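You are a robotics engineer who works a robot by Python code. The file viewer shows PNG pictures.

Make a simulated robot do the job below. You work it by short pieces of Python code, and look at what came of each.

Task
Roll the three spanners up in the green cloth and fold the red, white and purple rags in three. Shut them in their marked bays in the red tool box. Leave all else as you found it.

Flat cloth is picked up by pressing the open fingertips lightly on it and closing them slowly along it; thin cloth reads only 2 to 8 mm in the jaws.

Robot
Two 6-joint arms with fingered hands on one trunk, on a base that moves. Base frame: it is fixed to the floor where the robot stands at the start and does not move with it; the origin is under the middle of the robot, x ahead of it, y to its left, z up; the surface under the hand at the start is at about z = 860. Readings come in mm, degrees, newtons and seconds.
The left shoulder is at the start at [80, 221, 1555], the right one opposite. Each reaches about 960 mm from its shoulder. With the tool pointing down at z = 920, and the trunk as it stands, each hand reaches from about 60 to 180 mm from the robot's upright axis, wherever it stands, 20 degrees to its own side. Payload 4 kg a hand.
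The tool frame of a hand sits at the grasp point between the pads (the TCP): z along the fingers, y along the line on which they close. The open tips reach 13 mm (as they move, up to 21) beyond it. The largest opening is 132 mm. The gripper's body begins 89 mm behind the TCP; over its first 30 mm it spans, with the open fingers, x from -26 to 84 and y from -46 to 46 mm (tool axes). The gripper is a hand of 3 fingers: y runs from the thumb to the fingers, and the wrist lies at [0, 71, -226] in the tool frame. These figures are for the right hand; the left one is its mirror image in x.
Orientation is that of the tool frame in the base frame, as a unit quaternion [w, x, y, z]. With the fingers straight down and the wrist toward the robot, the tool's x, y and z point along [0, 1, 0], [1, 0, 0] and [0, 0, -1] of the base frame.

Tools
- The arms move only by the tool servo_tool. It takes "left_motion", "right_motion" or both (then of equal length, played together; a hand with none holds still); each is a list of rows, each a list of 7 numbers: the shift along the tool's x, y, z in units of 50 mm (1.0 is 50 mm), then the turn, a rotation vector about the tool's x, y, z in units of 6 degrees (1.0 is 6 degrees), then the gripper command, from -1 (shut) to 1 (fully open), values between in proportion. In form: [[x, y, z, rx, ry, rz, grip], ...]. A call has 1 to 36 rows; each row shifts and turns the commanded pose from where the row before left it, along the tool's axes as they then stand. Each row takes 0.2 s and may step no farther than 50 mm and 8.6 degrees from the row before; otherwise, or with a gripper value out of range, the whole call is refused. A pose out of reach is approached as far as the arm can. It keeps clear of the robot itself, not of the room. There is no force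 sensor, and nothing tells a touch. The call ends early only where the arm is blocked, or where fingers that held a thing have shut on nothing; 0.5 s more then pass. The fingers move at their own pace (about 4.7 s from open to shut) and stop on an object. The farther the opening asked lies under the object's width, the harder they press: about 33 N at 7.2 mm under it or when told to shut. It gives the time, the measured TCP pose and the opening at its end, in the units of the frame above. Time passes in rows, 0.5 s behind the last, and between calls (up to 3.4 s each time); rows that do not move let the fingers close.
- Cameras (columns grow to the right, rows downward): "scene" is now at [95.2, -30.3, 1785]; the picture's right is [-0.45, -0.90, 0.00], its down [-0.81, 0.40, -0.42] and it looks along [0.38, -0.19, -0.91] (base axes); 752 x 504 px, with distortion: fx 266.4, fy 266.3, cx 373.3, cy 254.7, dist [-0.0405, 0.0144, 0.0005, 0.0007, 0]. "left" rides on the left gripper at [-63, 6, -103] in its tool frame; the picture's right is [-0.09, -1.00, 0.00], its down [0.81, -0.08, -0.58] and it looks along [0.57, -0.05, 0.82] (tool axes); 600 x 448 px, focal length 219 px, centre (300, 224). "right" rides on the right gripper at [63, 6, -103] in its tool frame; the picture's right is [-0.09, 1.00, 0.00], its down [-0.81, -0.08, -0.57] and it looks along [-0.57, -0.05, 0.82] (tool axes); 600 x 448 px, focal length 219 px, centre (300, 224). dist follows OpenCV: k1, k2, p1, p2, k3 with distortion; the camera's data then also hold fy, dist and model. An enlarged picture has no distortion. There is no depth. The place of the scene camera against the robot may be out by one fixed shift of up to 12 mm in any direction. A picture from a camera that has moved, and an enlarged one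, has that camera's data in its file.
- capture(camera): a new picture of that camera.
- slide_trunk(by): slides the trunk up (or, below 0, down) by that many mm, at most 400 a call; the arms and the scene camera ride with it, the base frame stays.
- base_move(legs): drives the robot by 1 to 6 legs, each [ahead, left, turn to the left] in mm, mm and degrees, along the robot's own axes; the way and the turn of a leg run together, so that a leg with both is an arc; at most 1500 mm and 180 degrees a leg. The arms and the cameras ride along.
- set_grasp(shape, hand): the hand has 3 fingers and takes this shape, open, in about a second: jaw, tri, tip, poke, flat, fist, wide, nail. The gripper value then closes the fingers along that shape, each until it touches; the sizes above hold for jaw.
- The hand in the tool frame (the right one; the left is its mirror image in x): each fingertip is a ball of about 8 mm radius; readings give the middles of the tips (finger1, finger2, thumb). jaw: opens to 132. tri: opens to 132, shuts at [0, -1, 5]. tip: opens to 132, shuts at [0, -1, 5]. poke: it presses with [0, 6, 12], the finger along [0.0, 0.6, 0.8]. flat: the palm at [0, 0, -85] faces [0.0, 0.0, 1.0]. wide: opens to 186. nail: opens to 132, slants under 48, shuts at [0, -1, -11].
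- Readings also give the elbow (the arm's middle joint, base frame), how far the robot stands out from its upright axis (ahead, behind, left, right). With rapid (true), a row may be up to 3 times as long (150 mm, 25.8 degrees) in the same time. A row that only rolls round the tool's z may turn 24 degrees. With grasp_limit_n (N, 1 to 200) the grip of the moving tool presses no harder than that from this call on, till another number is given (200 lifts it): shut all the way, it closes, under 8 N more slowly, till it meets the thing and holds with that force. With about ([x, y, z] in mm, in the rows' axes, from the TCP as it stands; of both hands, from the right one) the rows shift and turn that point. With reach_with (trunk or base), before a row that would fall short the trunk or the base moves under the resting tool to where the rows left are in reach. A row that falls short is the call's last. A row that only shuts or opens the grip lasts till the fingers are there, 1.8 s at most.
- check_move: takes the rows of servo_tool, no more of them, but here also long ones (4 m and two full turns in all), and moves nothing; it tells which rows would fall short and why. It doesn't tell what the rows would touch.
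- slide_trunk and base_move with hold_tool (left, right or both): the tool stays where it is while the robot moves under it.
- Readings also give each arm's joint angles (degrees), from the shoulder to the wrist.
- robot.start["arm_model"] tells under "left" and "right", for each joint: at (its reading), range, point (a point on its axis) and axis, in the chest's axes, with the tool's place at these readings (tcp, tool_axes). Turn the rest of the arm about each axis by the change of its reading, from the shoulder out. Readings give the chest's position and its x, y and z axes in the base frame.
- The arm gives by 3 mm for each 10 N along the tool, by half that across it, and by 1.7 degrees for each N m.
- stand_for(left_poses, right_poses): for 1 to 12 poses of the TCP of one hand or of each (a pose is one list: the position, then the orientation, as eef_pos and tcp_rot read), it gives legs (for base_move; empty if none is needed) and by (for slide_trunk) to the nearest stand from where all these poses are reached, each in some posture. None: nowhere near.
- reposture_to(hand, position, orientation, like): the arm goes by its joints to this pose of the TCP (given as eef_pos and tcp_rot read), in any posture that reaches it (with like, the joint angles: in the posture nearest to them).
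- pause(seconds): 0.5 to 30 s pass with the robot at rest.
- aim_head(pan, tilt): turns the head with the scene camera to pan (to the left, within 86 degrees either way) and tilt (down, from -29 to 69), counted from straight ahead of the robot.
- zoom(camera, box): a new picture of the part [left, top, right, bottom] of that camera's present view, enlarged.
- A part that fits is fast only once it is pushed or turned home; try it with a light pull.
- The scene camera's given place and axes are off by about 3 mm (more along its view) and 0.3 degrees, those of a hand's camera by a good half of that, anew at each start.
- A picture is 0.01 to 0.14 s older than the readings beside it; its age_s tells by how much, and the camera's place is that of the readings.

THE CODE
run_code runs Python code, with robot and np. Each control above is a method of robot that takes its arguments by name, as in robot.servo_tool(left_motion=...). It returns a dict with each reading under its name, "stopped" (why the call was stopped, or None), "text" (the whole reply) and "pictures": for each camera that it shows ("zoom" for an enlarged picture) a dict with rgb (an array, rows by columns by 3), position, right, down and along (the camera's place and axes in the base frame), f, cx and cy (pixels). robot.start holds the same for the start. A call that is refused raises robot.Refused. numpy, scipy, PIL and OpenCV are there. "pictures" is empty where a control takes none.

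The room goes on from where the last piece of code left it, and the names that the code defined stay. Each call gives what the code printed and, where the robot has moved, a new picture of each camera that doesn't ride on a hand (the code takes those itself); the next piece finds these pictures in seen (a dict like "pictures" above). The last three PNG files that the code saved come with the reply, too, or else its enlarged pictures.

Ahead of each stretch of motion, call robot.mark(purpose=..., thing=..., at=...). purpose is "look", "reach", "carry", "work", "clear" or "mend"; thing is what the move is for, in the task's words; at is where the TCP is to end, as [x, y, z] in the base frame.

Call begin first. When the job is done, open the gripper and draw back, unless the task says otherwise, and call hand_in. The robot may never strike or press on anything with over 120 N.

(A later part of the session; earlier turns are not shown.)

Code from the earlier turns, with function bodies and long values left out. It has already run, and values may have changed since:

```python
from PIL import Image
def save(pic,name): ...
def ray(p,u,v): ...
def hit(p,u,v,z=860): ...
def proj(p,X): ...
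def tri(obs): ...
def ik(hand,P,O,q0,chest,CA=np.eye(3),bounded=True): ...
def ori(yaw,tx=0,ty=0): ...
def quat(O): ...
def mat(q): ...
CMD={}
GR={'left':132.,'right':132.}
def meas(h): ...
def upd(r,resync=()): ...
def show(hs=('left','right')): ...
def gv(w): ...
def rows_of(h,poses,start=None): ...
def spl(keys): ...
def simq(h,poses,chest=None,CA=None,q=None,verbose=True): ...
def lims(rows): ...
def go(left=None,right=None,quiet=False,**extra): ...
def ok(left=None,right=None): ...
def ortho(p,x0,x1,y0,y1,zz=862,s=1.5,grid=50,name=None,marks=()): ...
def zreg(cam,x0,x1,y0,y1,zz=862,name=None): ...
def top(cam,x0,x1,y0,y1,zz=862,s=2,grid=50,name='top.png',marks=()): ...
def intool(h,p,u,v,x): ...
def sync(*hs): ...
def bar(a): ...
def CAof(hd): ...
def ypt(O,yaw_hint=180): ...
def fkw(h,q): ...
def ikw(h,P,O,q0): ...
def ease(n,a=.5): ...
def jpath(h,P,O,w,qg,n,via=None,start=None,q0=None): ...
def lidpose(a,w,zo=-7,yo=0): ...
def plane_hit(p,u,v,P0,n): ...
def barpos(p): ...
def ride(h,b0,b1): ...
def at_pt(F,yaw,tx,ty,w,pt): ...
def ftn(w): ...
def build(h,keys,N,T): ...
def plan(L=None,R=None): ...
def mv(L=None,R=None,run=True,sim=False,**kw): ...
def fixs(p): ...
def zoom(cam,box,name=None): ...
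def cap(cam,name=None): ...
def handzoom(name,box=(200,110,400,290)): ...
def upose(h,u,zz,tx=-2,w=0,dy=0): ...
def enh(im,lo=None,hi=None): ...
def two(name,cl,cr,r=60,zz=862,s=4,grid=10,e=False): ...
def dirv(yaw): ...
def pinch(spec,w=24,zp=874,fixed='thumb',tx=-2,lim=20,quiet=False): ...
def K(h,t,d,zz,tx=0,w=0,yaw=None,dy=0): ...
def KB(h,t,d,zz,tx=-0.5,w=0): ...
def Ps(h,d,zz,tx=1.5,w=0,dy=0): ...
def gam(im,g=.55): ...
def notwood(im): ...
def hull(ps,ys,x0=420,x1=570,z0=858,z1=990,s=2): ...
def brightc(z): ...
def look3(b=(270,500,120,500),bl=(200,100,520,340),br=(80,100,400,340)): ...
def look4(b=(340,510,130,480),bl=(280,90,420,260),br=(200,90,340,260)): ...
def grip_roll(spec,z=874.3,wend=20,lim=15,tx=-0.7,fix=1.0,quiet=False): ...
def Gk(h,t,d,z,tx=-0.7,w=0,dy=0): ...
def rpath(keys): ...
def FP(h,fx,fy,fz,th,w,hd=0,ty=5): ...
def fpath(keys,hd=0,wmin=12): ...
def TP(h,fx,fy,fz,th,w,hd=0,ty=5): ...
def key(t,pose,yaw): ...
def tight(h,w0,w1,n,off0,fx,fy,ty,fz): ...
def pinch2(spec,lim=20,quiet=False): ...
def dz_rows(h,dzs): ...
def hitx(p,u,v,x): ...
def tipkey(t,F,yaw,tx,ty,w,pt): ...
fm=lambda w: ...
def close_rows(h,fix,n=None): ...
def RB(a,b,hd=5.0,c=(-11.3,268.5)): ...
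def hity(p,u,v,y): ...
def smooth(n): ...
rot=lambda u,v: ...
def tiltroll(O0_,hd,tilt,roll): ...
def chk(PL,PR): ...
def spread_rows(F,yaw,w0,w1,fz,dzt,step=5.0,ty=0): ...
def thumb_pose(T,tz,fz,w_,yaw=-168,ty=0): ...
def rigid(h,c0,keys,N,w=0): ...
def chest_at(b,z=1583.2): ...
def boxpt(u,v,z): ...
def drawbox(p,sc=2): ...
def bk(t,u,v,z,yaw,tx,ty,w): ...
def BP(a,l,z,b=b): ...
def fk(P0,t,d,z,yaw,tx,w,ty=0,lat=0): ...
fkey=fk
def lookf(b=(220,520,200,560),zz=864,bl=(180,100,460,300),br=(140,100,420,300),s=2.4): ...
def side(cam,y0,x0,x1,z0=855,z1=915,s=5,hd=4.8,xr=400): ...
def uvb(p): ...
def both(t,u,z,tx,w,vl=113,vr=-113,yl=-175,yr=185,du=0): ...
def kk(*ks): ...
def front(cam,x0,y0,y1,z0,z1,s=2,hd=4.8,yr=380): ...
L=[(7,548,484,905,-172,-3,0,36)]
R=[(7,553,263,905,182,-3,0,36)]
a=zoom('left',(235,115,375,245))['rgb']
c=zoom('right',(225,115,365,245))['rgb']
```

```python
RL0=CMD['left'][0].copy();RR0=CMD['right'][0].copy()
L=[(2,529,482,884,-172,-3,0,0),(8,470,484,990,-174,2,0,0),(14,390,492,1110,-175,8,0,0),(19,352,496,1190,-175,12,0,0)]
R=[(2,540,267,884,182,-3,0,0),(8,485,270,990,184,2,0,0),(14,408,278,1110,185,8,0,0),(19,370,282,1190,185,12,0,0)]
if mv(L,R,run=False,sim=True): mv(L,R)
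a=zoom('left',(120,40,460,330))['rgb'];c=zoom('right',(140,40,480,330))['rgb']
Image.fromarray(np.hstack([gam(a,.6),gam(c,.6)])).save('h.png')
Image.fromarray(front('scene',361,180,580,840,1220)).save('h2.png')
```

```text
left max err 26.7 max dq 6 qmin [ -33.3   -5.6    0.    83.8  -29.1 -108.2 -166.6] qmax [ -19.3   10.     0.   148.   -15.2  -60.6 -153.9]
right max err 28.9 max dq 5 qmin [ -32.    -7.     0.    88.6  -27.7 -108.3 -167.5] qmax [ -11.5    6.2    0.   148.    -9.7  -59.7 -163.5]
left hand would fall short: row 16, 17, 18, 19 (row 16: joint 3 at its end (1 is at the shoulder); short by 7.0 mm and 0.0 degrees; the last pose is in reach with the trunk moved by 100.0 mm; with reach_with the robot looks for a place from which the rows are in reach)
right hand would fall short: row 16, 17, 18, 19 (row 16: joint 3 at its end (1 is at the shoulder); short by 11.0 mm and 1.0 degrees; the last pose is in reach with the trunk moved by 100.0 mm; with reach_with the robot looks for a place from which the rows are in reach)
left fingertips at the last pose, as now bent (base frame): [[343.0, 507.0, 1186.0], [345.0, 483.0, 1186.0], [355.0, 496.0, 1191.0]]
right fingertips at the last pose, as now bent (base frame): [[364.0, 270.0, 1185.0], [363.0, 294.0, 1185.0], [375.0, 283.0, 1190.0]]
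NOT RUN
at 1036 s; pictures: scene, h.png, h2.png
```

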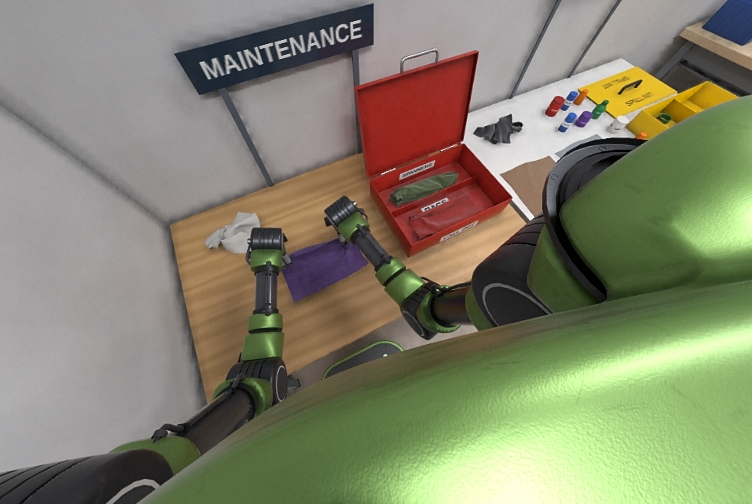

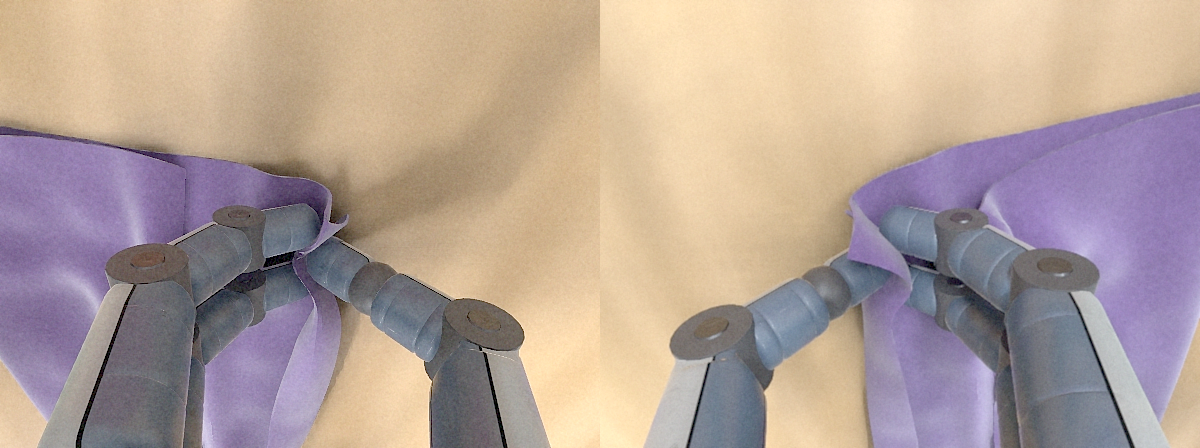

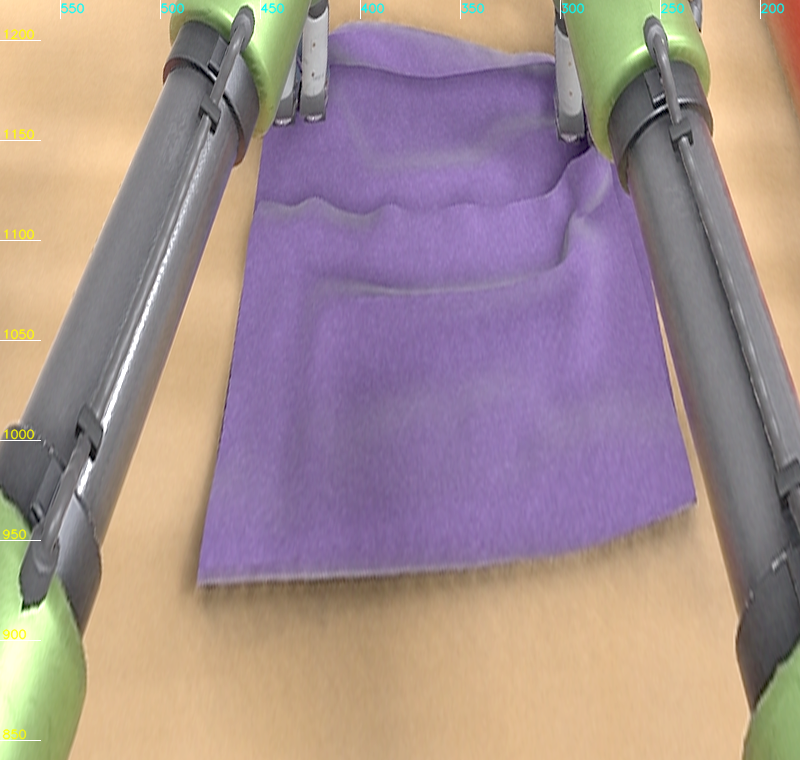

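```python
L=[(2,529,482,884,-172,-3,0,0),(8,462,486,990,-174,0,0,0),(13,408,492,1085,-175,2,0,0),(17,392,496,1140,-175,3,0,0)]
R=[(2,540,267,884,182,-3,0,0),(8,477,272,990,184,0,0,0),(13,426,278,1085,185,2,0,0),(17,410,282,1140,185,3,0,0)]
if mv(L,R,run=False,sim=True): mv(L,R)
a=zoom('left',(120,40,460,330))['rgb'];c=zoom('right',(140,40,480,330))['rgb']
Image.fromarray(np.hstack([gam(a,.6),gam(c,.6)])).save('h.png')
Image.fromarray(front('scene',401,180,580,780,1180)).save('h2.png')
```

```text
left max err 0.0 max dq 6 qmin [ -24.7   -2.2    0.    83.9  -17.2 -102.5 -165. ] qmax [ -19.3   10.     0.   141.3  -15.   -60.5 -153.9]
right max err 0.0 max dq 5 qmin [ -22.4   -3.8    0.    88.7  -15.2 -102.2 -166.7] qmax [ -11.5    6.2    0.   142.    -9.8  -59.7 -163.5]
ok 17
t 1043.1 stopped None base [-16.0, 358.5, 4.8] chest [-15.7, 359.7, 1483.3]
left [ 390.7  495.8 1138.6] err [-1.3 -0.2 -1.4] rot err [-0.2 -0.   0.3] w 11.2 q [-25.1, 1.2, 0.0, 142.1, -17.4, -102.5, -164.5] tips [[-12.0, 6.6, 1.4], [11.8, 6.6, 2.3], [-0.2, -4.9, -0.3]]
right [ 409.7  282.3 1139. ] err [-0.3  0.3 -1. ] rot err [ 0.   0.4 -0.1] w 8.0 q [-22.9, 1.1, 0.0, 142.5, -15.6, -102.7, -166.4] tips [[11.7, 7.4, 3.0], [-11.5, 7.4, 2.9], [-0.4, -4.8, 0.1]]
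at 1044 s; pictures: scene, h.png, h2.png
```

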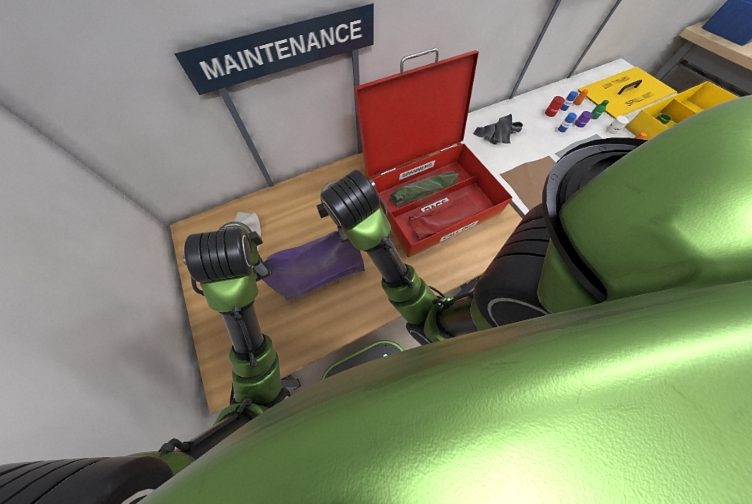

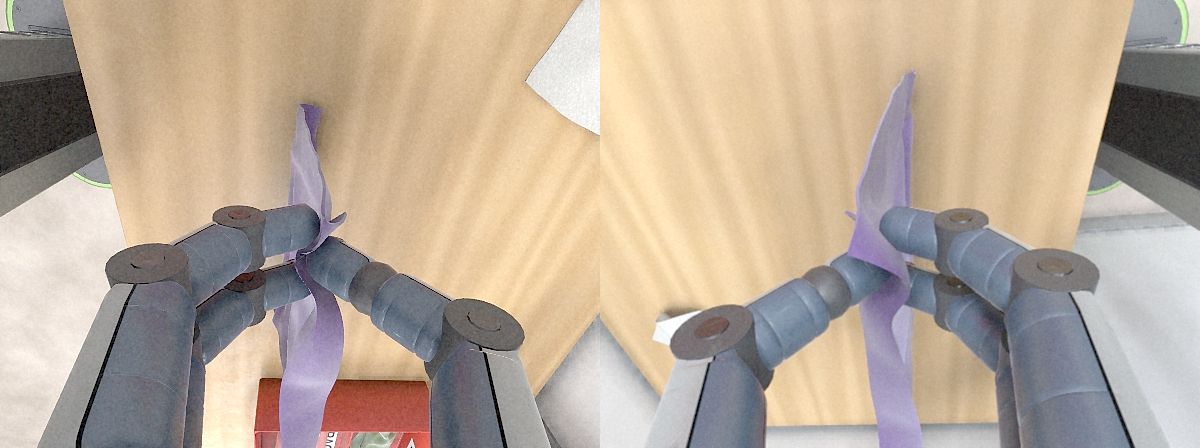

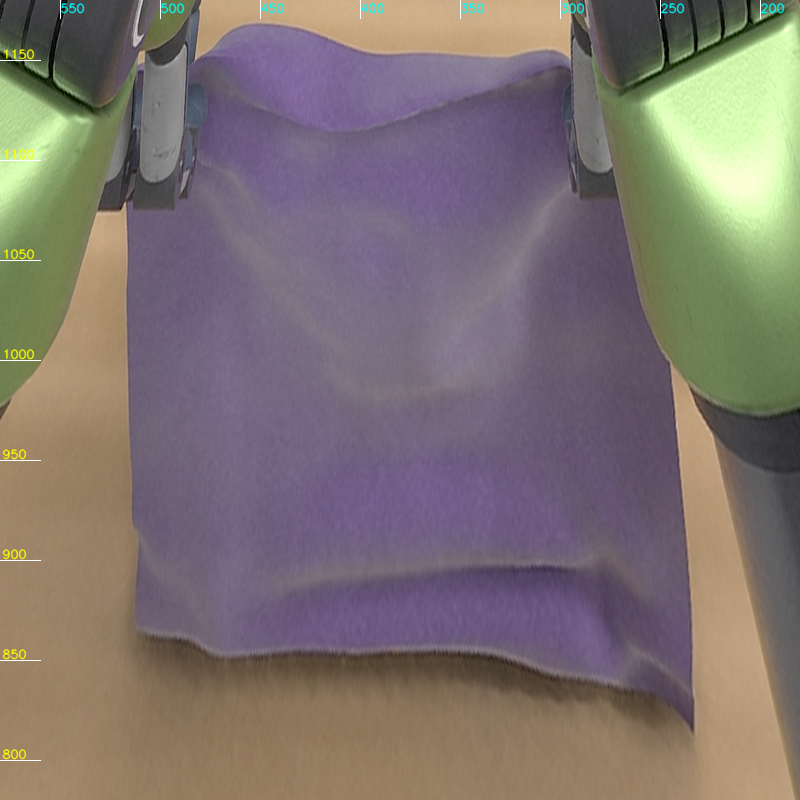

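```python
RL0=CMD['left'][0].copy();RR0=CMD['right'][0].copy()
ks=[(3,12,1114,2,1),(7,58,1058,0,2),(12,135,984,-4,3),(17,210,925,-8,3),(20,248,903,-10,3)]
L=[fkey(RL0,t,d,z,-175,tx,0,lat=s-d*.08) for t,d,z,tx,s in ks];R=[fkey(RR0,t,d,z,185,tx,0,lat=-s-d*.08) for t,d,z,tx,s in ks]
if mv(L,R,run=False,sim=True): mv(L,R)
lookf(b=(350,700,200,580),bl=(60,70,420,330),br=(180,70,540,330),s=2.4)
```

```text
left max err 0.0 max dq 6 qmin [ -24.4    0.6    0.    54.4  -16.8 -101.3 -164.7] qmax [ -13.7   33.     0.   140.2   -8.1  -58.5 -163.6]
right max err 0.0 max dq 6 qmin [ -22.    -0.1    0.    57.8  -14.8 -100.9 -170.3] qmax [  -8.6   31.     0.   141.    -4.8  -59.2 -166.2]
ok 20
t 1049.6 stopped None base [-16.0, 358.5, 4.8] chest [-12.7, 359.7, 1483.3]
left [639.5 500.4 901.6] err [-1.   0.4 -1.4] rot err [ 0.2 -0.   0.2] w 11.1 q [-13.8, 31.3, 0.0, 57.7, -8.4, -59.7, -163.5] tips [[-11.0, 6.8, 3.6], [11.8, 6.6, 2.3], [-0.2, -4.9, -0.3]]
right [659.4 280.5 902.1] err [ 0.4  0.5 -0.9] rot err [0.2 0.2 0.1] w 7.9 q [-8.7, 29.8, 0.0, 60.3, -4.6, -60.3, -170.3] tips [[11.7, 7.4, 3.0], [-11.5, 7.4, 2.9], [-0.4, -4.8, 0.1]]
at 1050 s; pictures: scene, h.png, o2.png
```

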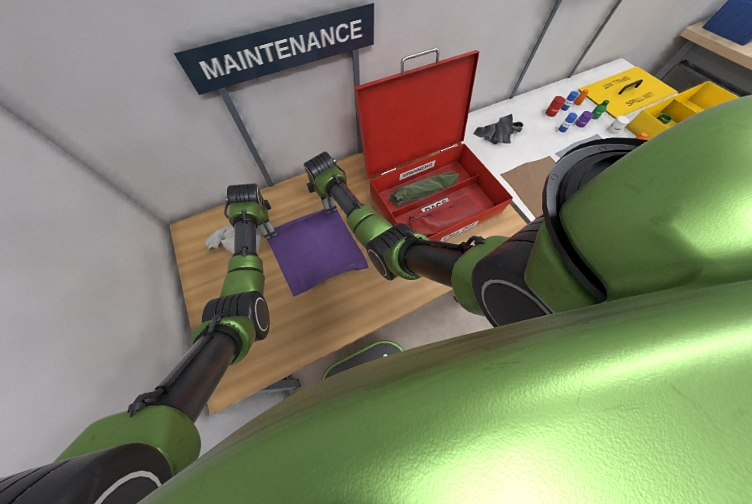

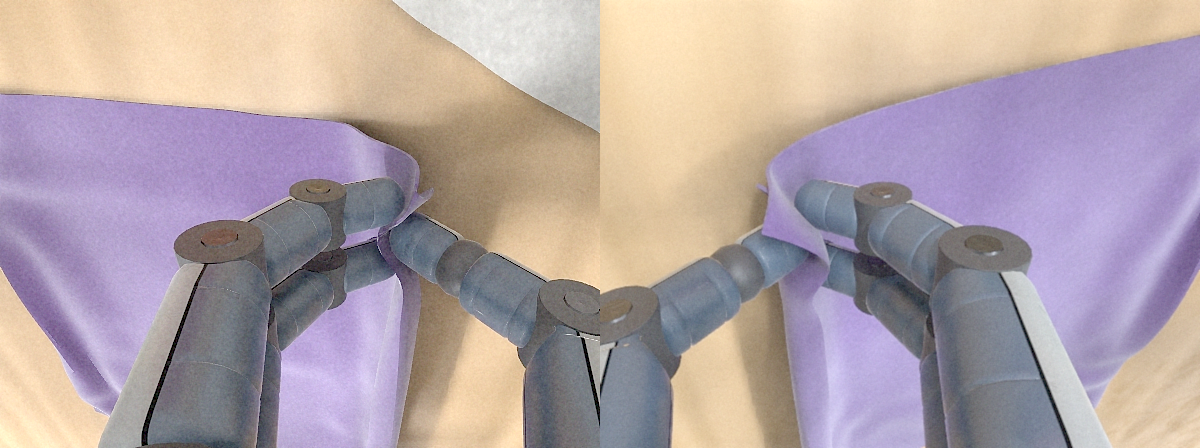

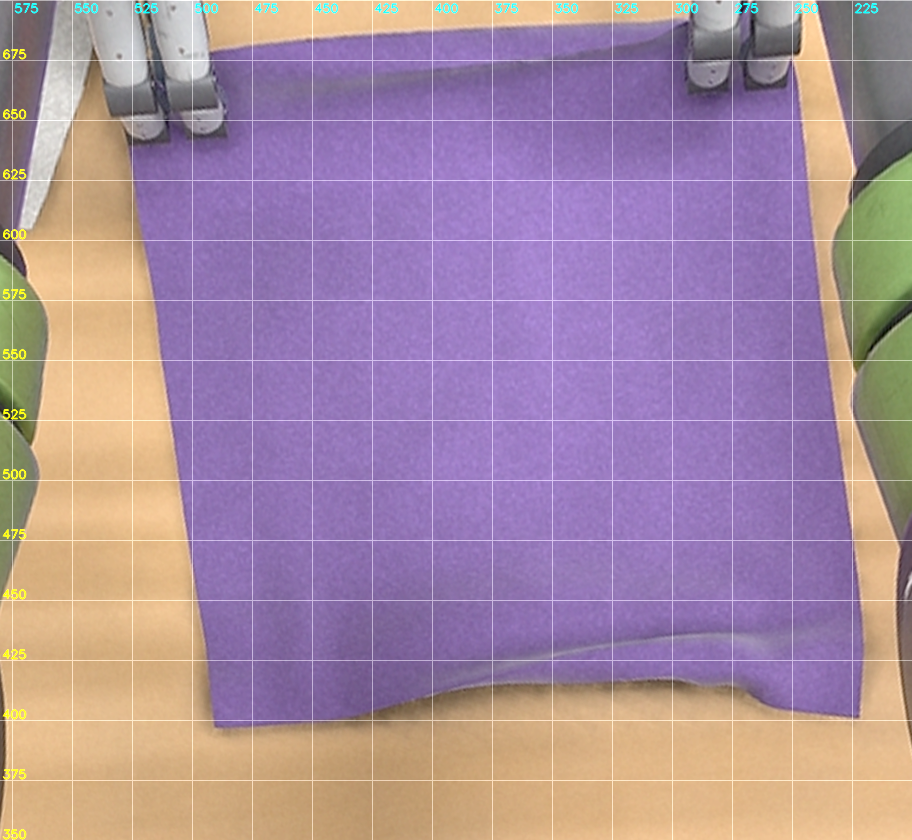

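```python
robot.mark(purpose='work',thing='purple rag, far third',at=[545,489,885])
RL0=CMD['left'][0].copy();RR0=CMD['right'][0].copy()
ks=[(4,-20,906,3),(8,-50,906,15),(11,-78,898,21),(14,-96,886,22)]
L=[fkey(RL0,t,d,z,-174,tx,0,lat=d*.035) for t,d,z,tx in ks];R=[fkey(RR0,t,d*1.03,z,186,tx,0,lat=d*.035) for t,d,z,tx in ks]
if mv(L,R,run=False,sim=True): mv(L,R)
lookf(b=(370,660,200,560),bl=(150,70,450,300),br=(150,70,450,300),s=2.5)
```

```text
left max err 0.0 max dq 5 qmin [ -22.6   -1.4    0.    61.2  -37.4  -58.  -162.5] qmax [ -14.2   28.9    0.    91.3   -9.6  -36.  -136.5]
right max err 0.0 max dq 5 qmin [ -13.    -4.8    0.    64.4  -21.   -58.4 -170.3] qmax [  -8.9   27.     0.    94.9   -5.3  -30.2 -156.1]
ok 14
t 1052.9 stopped None base [-16.0, 358.5, 4.8] chest [-15.6, 359.5, 1483.3]
left [544.6 488.9 885.8] err [-0.6  0.3 -0.2] rot err [0.1 0.1 0.2] w 8.7 q [-22.7, -1.8, 0.0, 91.7, -37.7, -36.3, -136.3] tips [[-11.0, 6.8, 3.6], [11.9, 6.9, 3.2], [0.2, -4.4, 0.0]]
right [561.  269.2 885.9] err [ 0.2  0.8 -0.1] rot err [-0.1  0.2 -0.1] w 7.8 q [-13.3, -4.9, 0.0, 95.1, -21.3, -30.6, -155.7] tips [[11.7, 7.4, 3.0], [-11.5, 7.4, 2.9], [-0.4, -4.8, 0.1]]
at 1053 s; pictures: scene, h.png, o2.png
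```

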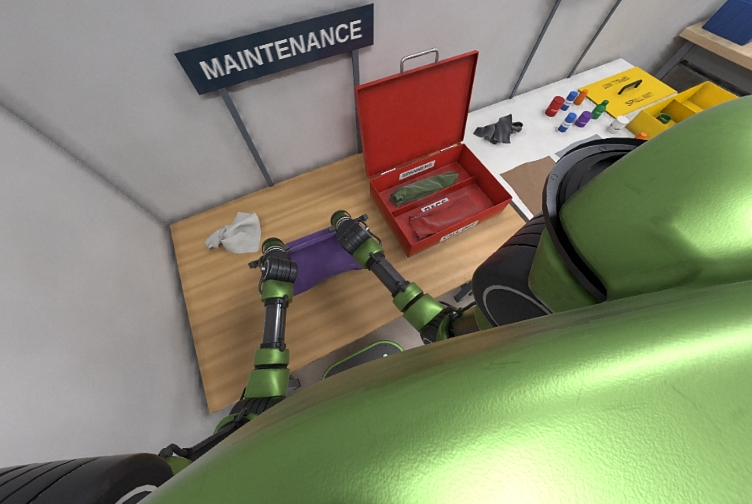

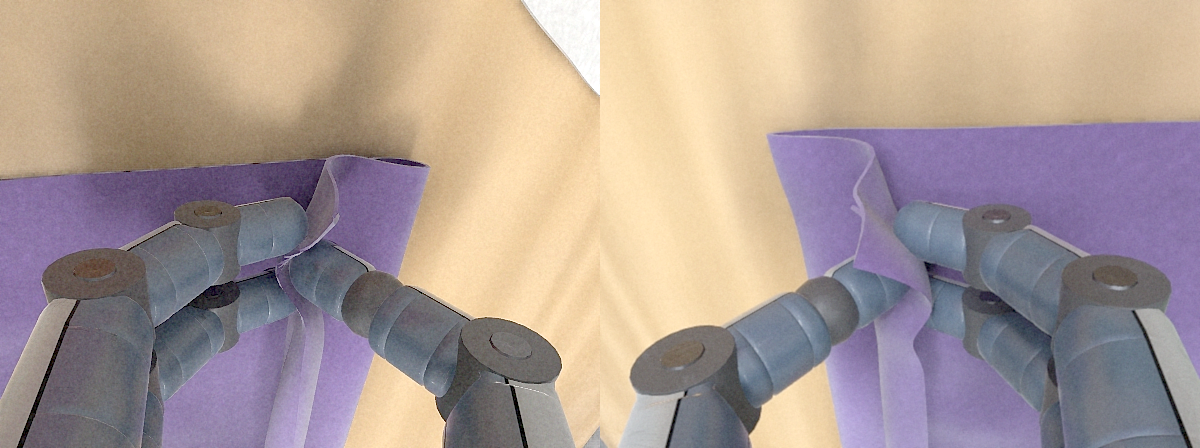

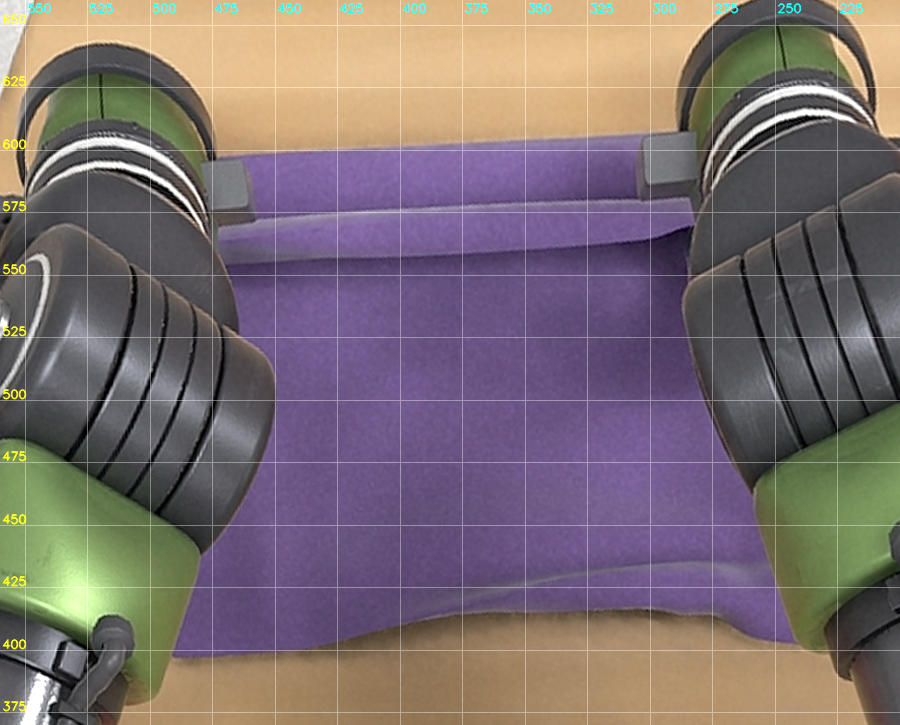

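```python
RL0=CMD['left'][0].copy();RR0=CMD['right'][0].copy()
ks=[(3,-4,884,18,17),(9,-46,882.8,11,18),(12,-66,886,9,20)]
L=[fkey(RL0,t,d,z,-174,tx,w,lat=d*.035) for t,d,z,tx,w in ks]+[(15,440,472,903,-176,4,0,28),(18,411,466,901,-178,1,0,32)]
R=[fkey(RR0,t,d,z,186,tx,w,lat=d*.035) for t,d,z,tx,w in ks]+[(15,450,253,903,184,4,0,28),(18,417,246,901,182,1,0,32)]
if mv(L,R,run=False,sim=True): mv(L,R)
lookf(b=(370,660,200,560),bl=(200,70,560,330),br=(40,70,400,330),s=2.5)
two('o.png',(420,465),(425,248),r=45,zz=863,s=6,grid=10)
```

```text
left max err 0.0 max dq 3 qmin [ -27.4   -9.4    0.    90.7  -35.2  -62.2 -152.3] qmax [ -21.9    0.1    0.   108.6  -18.   -37.1 -138.6]
right max err 0.0 max dq 4 qmin [ -15.4  -15.2    0.    94.3  -19.3  -59.8 -163.2] qmax [ -12.6   -3.2    0.   113.7  -12.4  -31.8 -157.6]
ok 18
t 1057.8 stopped None base [-16.0, 358.5, 4.8] chest [-16.6, 359.4, 1483.3]
left [410.4 466.2 900.3] err [-0.6  0.2 -0.7] rot err [0.1 0.  0.1] w 31.0 q [-27.6, -10.0, 0.0, 109.2, -18.3, -62.2, -152.0] tips [[-12.3, 24.0, 5.4], [11.8, 23.1, 5.6], [-0.1, -24.6, 3.8]]
right [417.7 245.9 900.8] err [ 0.7 -0.1 -0.2] rot err [0.1 0.  0.1] w 31.0 q [-15.5, -15.6, 0.0, 114.2, -13.7, -59.7, -159.1] tips [[12.7, 24.3, 4.9], [-12.1, 23.8, 5.2], [-0.5, -25.4, 3.8]]
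at 1058 s; pictures: scene, h.png, o2.png, o.png
```

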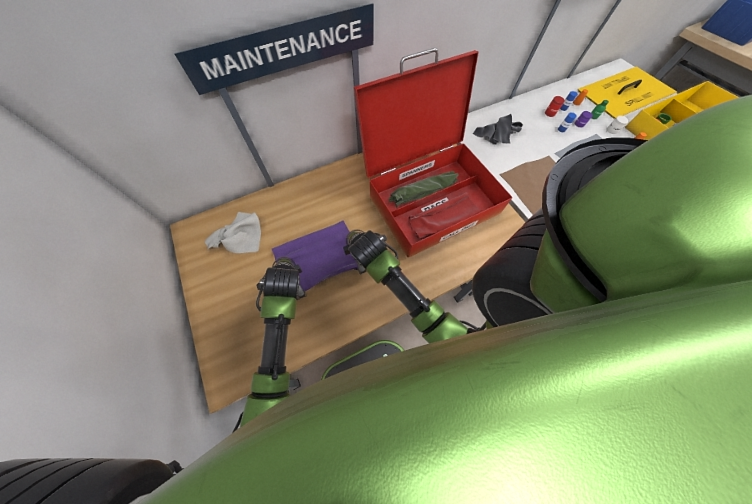

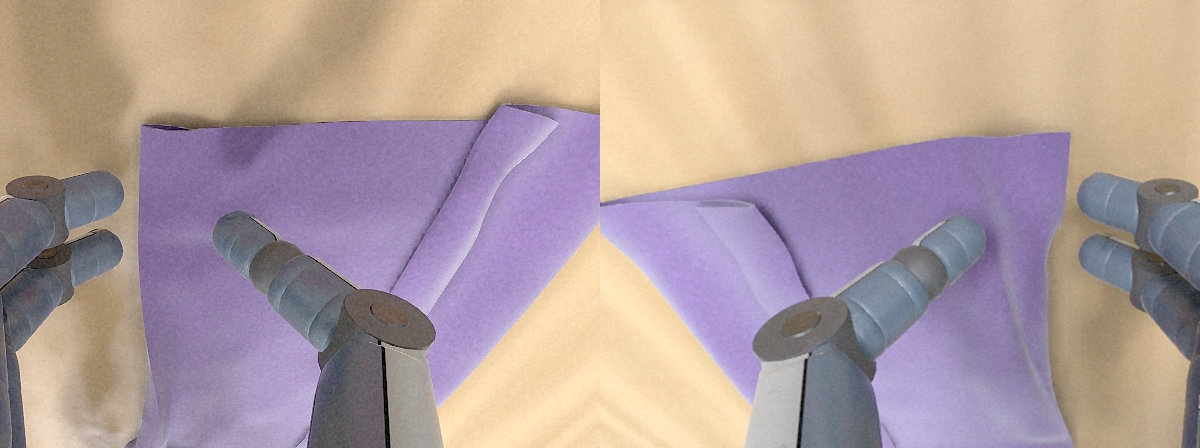

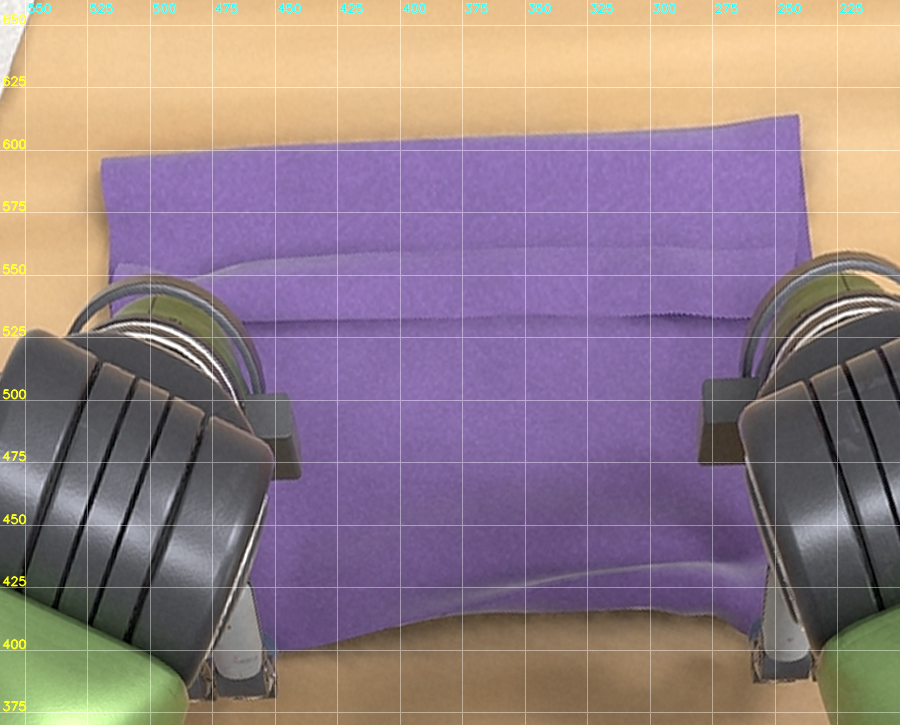

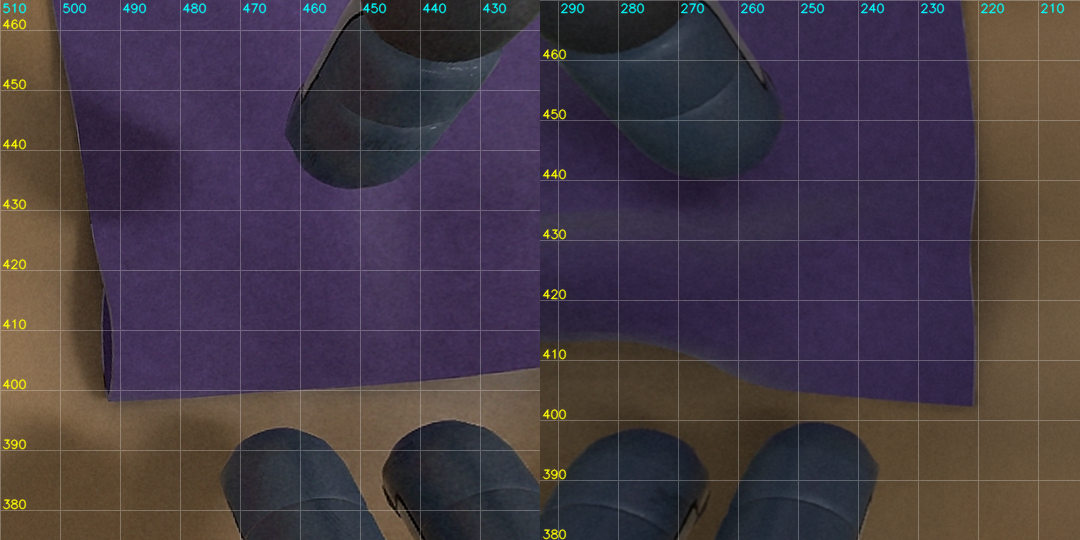

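```python
robot.mark(purpose='mend',thing='purple rag, hem of the far flap',at=[540,465,879])
def anch(A,yaw,w,zt,zf,anchor='thumb'):
    """pose with the anchor tip (thumb or finger middle) over A=(x,y); zt,zf heights of the tips' middles"""
    th=np.array([0,-(w/2+8.6),4.0]);fi=np.array([0,w/2+8.3,5.3])
    from scipy.optimize import brentq
    tx=brentq(lambda t:(ori(yaw,t)@(fi-th))[2]-(zf-zt),-60,60);O=ori(yaw,tx)
    if anchor=='thumb': P=np.array([A[0],A[1],zt])-O@th
    else: P=np.array([A[0],A[1],zf])-O@fi
    return P,tx
def akeys(A,yaw,t0,ws,zt,zf,anchor='thumb'):
    out=[]
    for i,w in enumerate(ws):
        P,tx=anch(A,yaw,w,zt,zf,anchor);out.append((t0+i,*P,yaw,tx,0,w))
    return out
ws=list(np.linspace(4,72,14))
ks={}
for h,A,yw in(('left',(584,465),-178),('right',(591,296),182)):
    P,tx=anch(A,yw,4,873.3,875.6)
    ks[h]=[(9,P[0]-8,P[1],903,yw,tx,0,4),(11,P[0],P[1],P[2]+6,yw,tx,0,4)]+akeys(A,yw,13,ws,873.3,875.6)
    k=ks[h][-1];ks[h]+=[(k[0]+1,*k[1:]),(k[0]+4,k[1]-6,k[2],903,yw,0,0,66)]
    print(np.array(ks[h])[[2,8,-3]])
if mv(ks['left'],ks['right'],run=False,sim=True): mv(ks['left'],ks['right'])
lookf(b=(370,660,200,560),bl=(120,70,480,330),br=(120,70,480,330),s=2.5)
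```

```text
[[  13.   574.2  464.7  879.1 -178.    -9.9    0.     4. ]
 [  19.   558.1  464.1  879.1 -178.    -3.9    0.    35.4]
 [  26.   539.6  463.5  879.1 -178.    -2.3    0.    72. ]]
[[ 13.  581.2 295.7 879.1 182.   -9.9   0.    4. ]
 [ 19.  565.1 295.1 879.1 182.   -3.9   0.   35.4]
 [ 26.  546.6 294.5 879.1 182.   -2.3   0.   72. ]]
left max err 0.0 max dq 6 qmin [ -25.1   -4.3    0.    68.   -15.4  -67.2 -162.6] qmax [ -18.5   22.     0.   104.1   -8.7  -57.9 -155.4]
right max err 0.0 max dq 6 qmin [ -15.6   -9.4    0.    73.6  -13.3  -68.3 -163.1] qmax [ -12.6   18.2    0.   109.1   -8.4  -58.9 -159.1]
ok 30
STOPPED t: 1064.3
left_eef_pos: [533.6, 464.3, 901.1]
left_tcp_rot: [0.002, 0.72, -0.694, -0.002]
left_grip_width: 65.7
left_shape: jaw
left_fingertips: [[-12.5, 40.7, 5.2], [12.2, 41.1, 5.5], [0.1, -42.6, 4.2]]
left_joint angles: [-21.3, 8.5, 0.0, 89.5, -13.7, -60.4, -158.6]
left_elbow: [132.0, 560.0, 1118.0]
right_eef_pos: [541.5, 294.6, 900.9]
right_tcp_rot: [0.001, 0.719, -0.695, 0.0]
right_grip_width: 65.5
right_shape: jaw
right_fingertips: [[11.9, 40.9, 4.8], [-12.0, 40.8, 5.0], [0.4, -41.2, 4.0]]
right_joint angles: [-15.9, 5.2, 0.0, 93.5, -13.7, -61.0, -158.9]
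right_elbow: [147.0, 171.0, 1113.0]
left joints allow a turn about the tool's z of: [10.0, -110.0]
right joints allow a turn about the tool's z of: [100.0, -10.0]
trunk travel left (down, up): [-736.0, 104.0]
robot x, y, heading: [-16.1, 358.5, 4.8]
stands out: [630.0, 290.0, 310.0, 310.0]
chest position: [-15.2, 359.6, 1483.3]
chest axes: [[0.9966, 0.0827, -0.0018], [-0.0827, 0.9966, 0.0001], [0.0018, 0.0001, 1.0]]
head pan, tilt: [-26.5, 64.9]
stopped in row 30 (right hand): the held thing left the tool; the commanded pose is now the measured one
t 1064.3 stopped stopped in row 30 (right hand): the held thing left the tool; the commanded pose is now the measured one base [-16.1, 358.5, 4.8] chest [-15.2, 359.6, 1483.3]
left [533.6 464.3 901.1] err [-0.   0.8 -1.9] rot err [-0.   0.3  0.1] w 65.7 q [-21.3, 8.5, 0.0, 89.5, -13.7, -60.4, -158.6] tips [[-12.5, 40.7, 5.2], [12.2, 41.1, 5.5], [0.1, -42.6, 4.2]]
right [541.5 294.6 900.9] err [ 0.9  0.1 -2.1] rot err [-0.1  0.1 -0.1] w 65.5 q [-15.9, 5.2, 0.0, 93.5, -13.7, -61.0, -158.9] tips [[11.9, 40.9, 4.8], [-12.0, 40.8, 5.0], [0.4, -41.2, 4.0]]
at 1064 s; pictures: scene, h.png, o2.png
```

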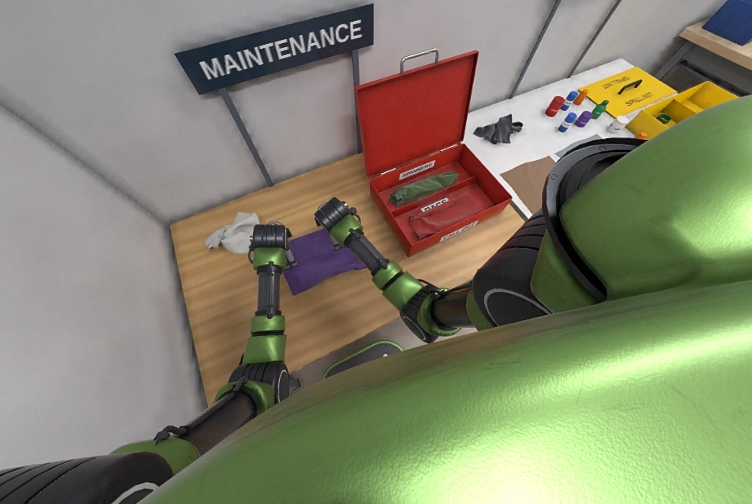

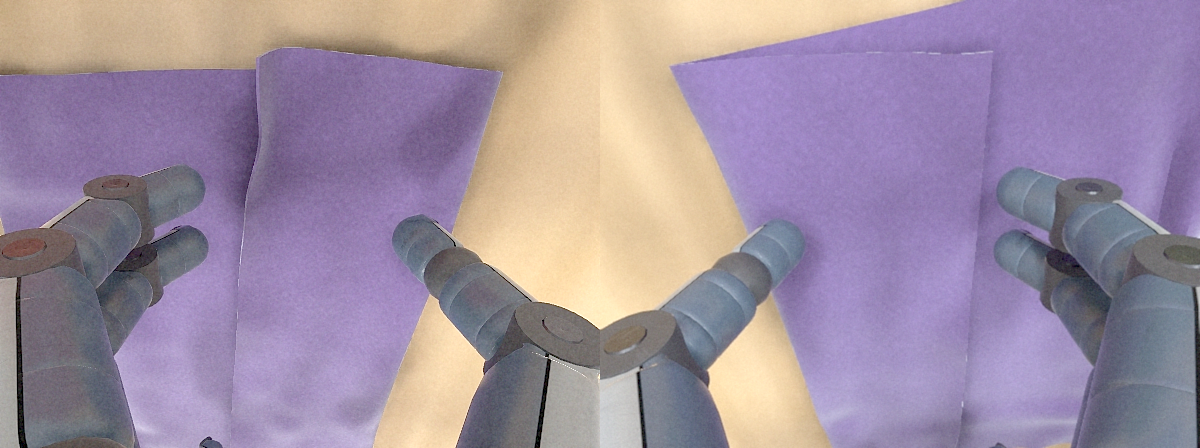

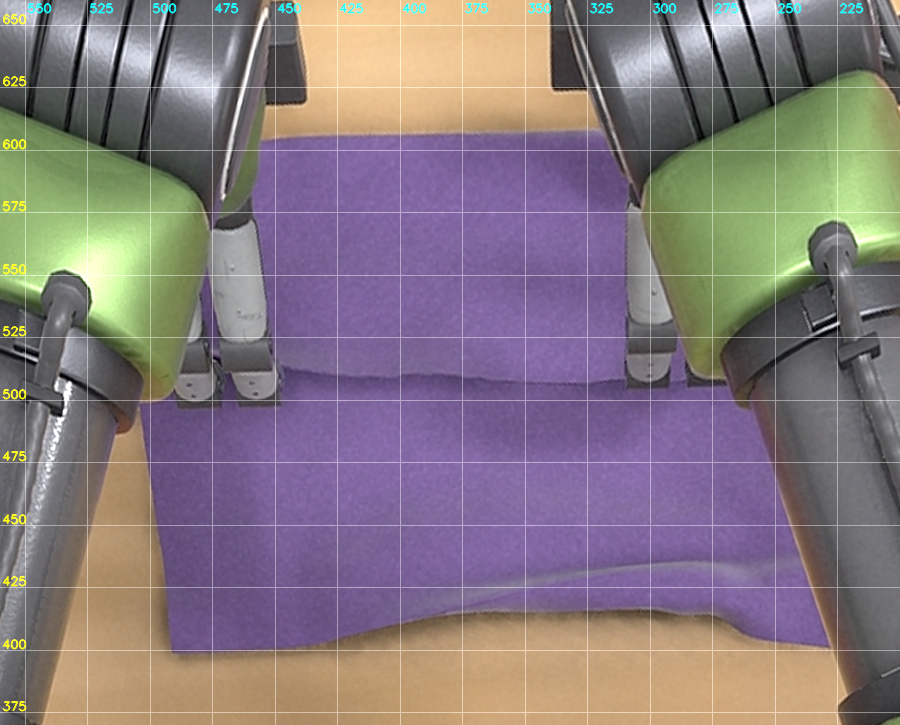

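```python
sync('left','right');GR['left']=66;GR['right']=66
robot.mark(purpose='reach',thing='near corners of the purple rag',at=[413,466,873])
L=[(9,413,467,898,-178,1,0,33)];R=[(9,417,246,898,183,1,0,33)]
if mv(L,R,run=False): mv(L,R,quiet=True)
r=pinch2({'left':dict(x=413.5,y=467,yaw=-178,tx=1,ty=0,w=33,z=873.2,fix=0.8),'right':dict(x=417,y=246,yaw=184,tx=1,ty=0,w=33,z=872.8,fix=0.8)},lim=20)
a=zoom('left',(235,115,375,245))['rgb'];c=zoom('right',(225,115,365,245))['rgb']
Image.fromarray(np.hstack([gam(a,.6),gam(c,.6)])).save('h.png')
```

```text
ok 9
t 1069.3 stopped None base [-16.1, 358.5, 4.8] chest [-16.4, 359.5, 1483.3]
left [425.2 467.1 873.3] err [-0.4 -0.3  0.1] rot err [-0.   0.2  0.1] w 10.8 q [-26.4, -7.9, 0.0, 102.8, -18.1, -57.9, -151.7] tips [[-12.6, 8.1, 3.4], [12.1, 7.2, 2.7], [0.3, -5.5, -1.5]]
right [429.1 246.6 873.5] err [-0.  -0.2  0.7] rot err [-0.1  0.1  0.1] w 8.2 q [-14.5, -14.0, 0.0, 108.3, -12.2, -55.0, -161.4] tips [[11.5, 7.4, 3.7], [-12.0, 7.9, 3.2], [0.0, -3.6, 0.0]]
at 1069 s; pictures: scene, h.png
```

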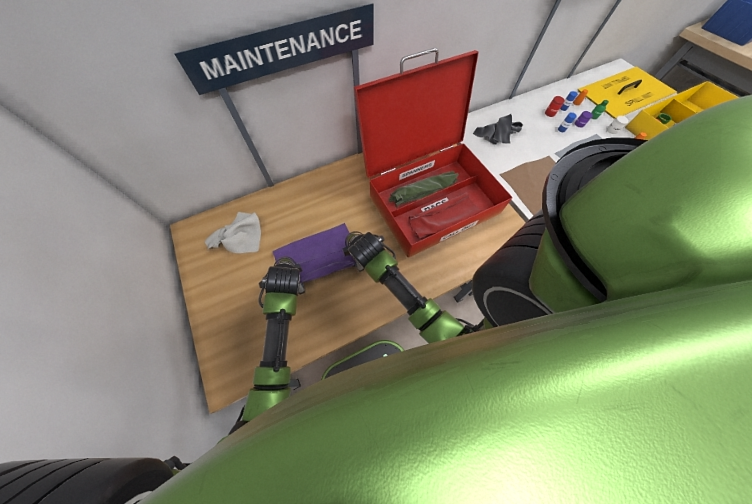

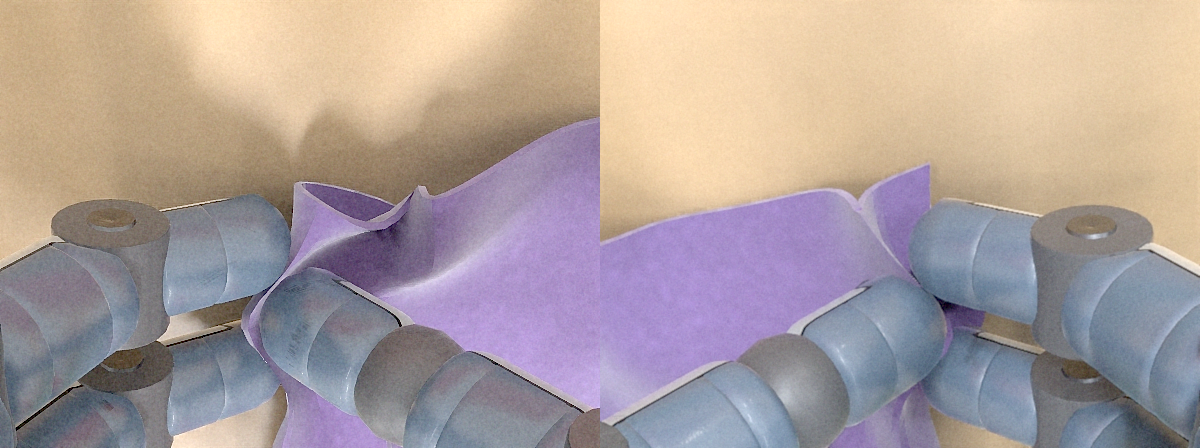

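```python
robot.mark(purpose='work',thing='purple rag, near third',at=[562,481,887])
RL0=CMD['left'][0].copy();RR0=CMD['right'][0].copy()
ks=[(2,1,883,0),(5,22,904,-7),(9,62,912,-17),(13,106,905,-22),(17,136,888,-22)]
L=[fkey(RL0,t,d,z,-178+3*d/136,tx,0,lat=d*.015) for t,d,z,tx in ks];R=[fkey(RR0,t,d*1.07,z,184,tx,0,lat=d*.02) for t,d,z,tx in ks]
if mv(L,R,run=False,sim=True): mv(L,R)
lookf(b=(440,680,200,560),bl=(120,70,420,300),br=(180,70,480,300),s=2.5)
```

```text
left max err 0.0 max dq 4 qmin [ -26.    -7.2    0.    60.7  -17.6  -78.8 -163.4] qmax [ -15.7   27.8    0.   103.3   -5.1  -58.5 -152.5]
right max err 0.0 max dq 4 qmin [ -14.1  -13.3    0.    66.8  -11.6  -79.9 -170.8] qmax [  -8.    23.9    0.   108.9   -2.8  -55.9 -162. ]
ok 17
t 1073.2 stopped None base [-16.0, 358.5, 4.8] chest [-13.0, 359.6, 1483.3]
left [560.7 481.1 888.4] err [-0.3  0.3  0.4] rot err [-0.2  0.   0.1] w 6.3 q [-15.7, 26.3, 0.0, 63.7, -5.0, -72.5, -163.2] tips [[-11.5, 7.2, 4.5], [11.7, 7.2, 2.8], [0.0, -3.1, -0.2]]
right [574.1 261.8 888.5] err [0.2 0.1 0.5] rot err [0.  0.1 0. ] w 5.0 q [-8.2, 22.7, 0.0, 69.3, -2.9, -74.1, -170.8] tips [[11.9, 7.8, 3.6], [-12.2, 8.7, 3.8], [0.0, -3.6, 0.0]]
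at 1073 s; pictures: scene, h.png, o2.png
```

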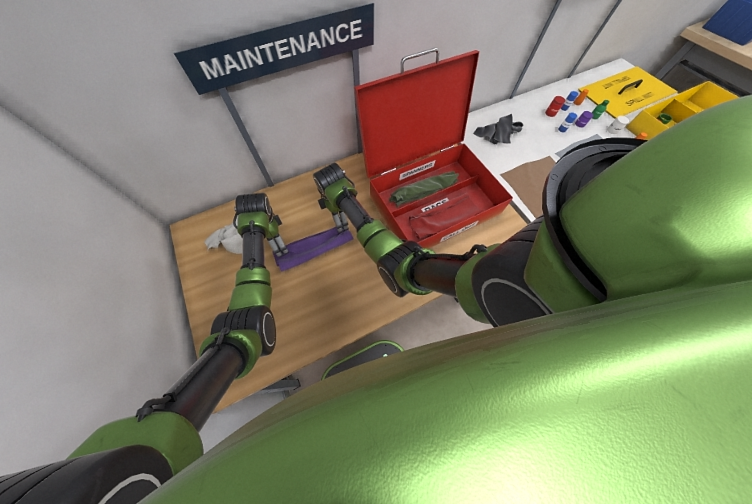

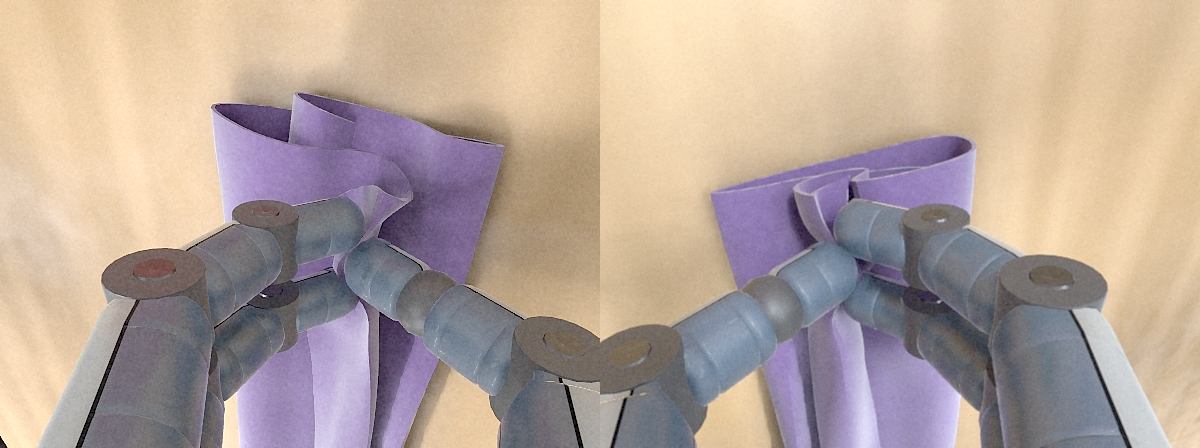

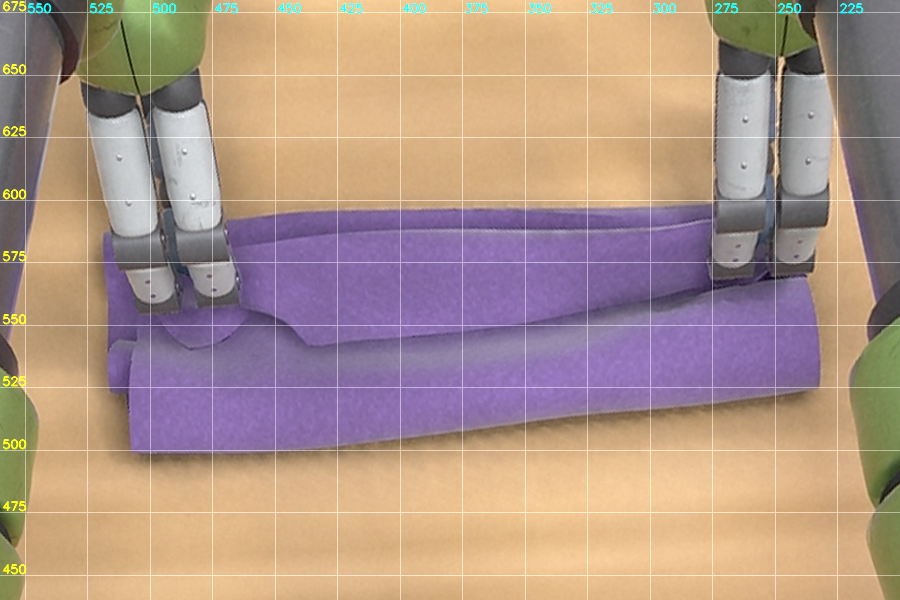

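```python
robot.mark(purpose='mend',thing='purple rag, near third',at=[425,467,898])
ks=[(3,108,906,-18),(7,55,912,-4),(11,8,903,8),(13,-8,897,11)]
L=[fkey(RL0,t,d,z,-177,tx,0,lat=d*.015) for t,d,z,tx in ks];R=[fkey(RR0,t,d,z,184,tx,0,lat=d*.02) for t,d,z,tx in ks]
if mv(L,R,run=False,sim=True): mv(L,R)
lookf(b=(400,660,200,560),bl=(220,70,540,310),br=(60,70,380,310),s=2.5)
```

```text
left max err 0.0 max dq 6 qmin [ -30.4  -13.9    0.    66.6  -28.3  -75.1 -164.3] qmax [ -16.1   25.     0.   109.3   -5.1  -51.7 -142.6]
right max err 0.0 max dq 6 qmin [ -17.1  -20.7    0.    73.4  -19.3  -76.8 -170.7] qmax [  -8.3   20.5    0.   114.6   -3.   -46.  -154.9]
ok 13
t 1076.3 stopped None base [-16.0, 358.5, 4.8] chest [-17.1, 359.4, 1483.3]
left [417.  466.8 897.6] err [-0.7  0.2  0.6] rot err [0.1 0.  0.1] w 6.3 q [-30.5, -14.1, 0.0, 109.7, -28.5, -52.1, -142.4] tips [[-11.5, 7.2, 4.5], [11.7, 7.2, 2.8], [0.0, -3.1, -0.2]]
right [420.8 246.  897.8] err [-0.4 -0.   0.8] rot err [-0.1  0.3 -0. ] w 4.7 q [-17.3, -20.7, 0.0, 114.9, -19.4, -46.6, -154.8] tips [[11.9, 7.8, 3.6], [-12.2, 8.7, 3.8], [0.0, -3.6, 0.0]]
at 1076 s; pictures: scene, h.png, o2.png
```

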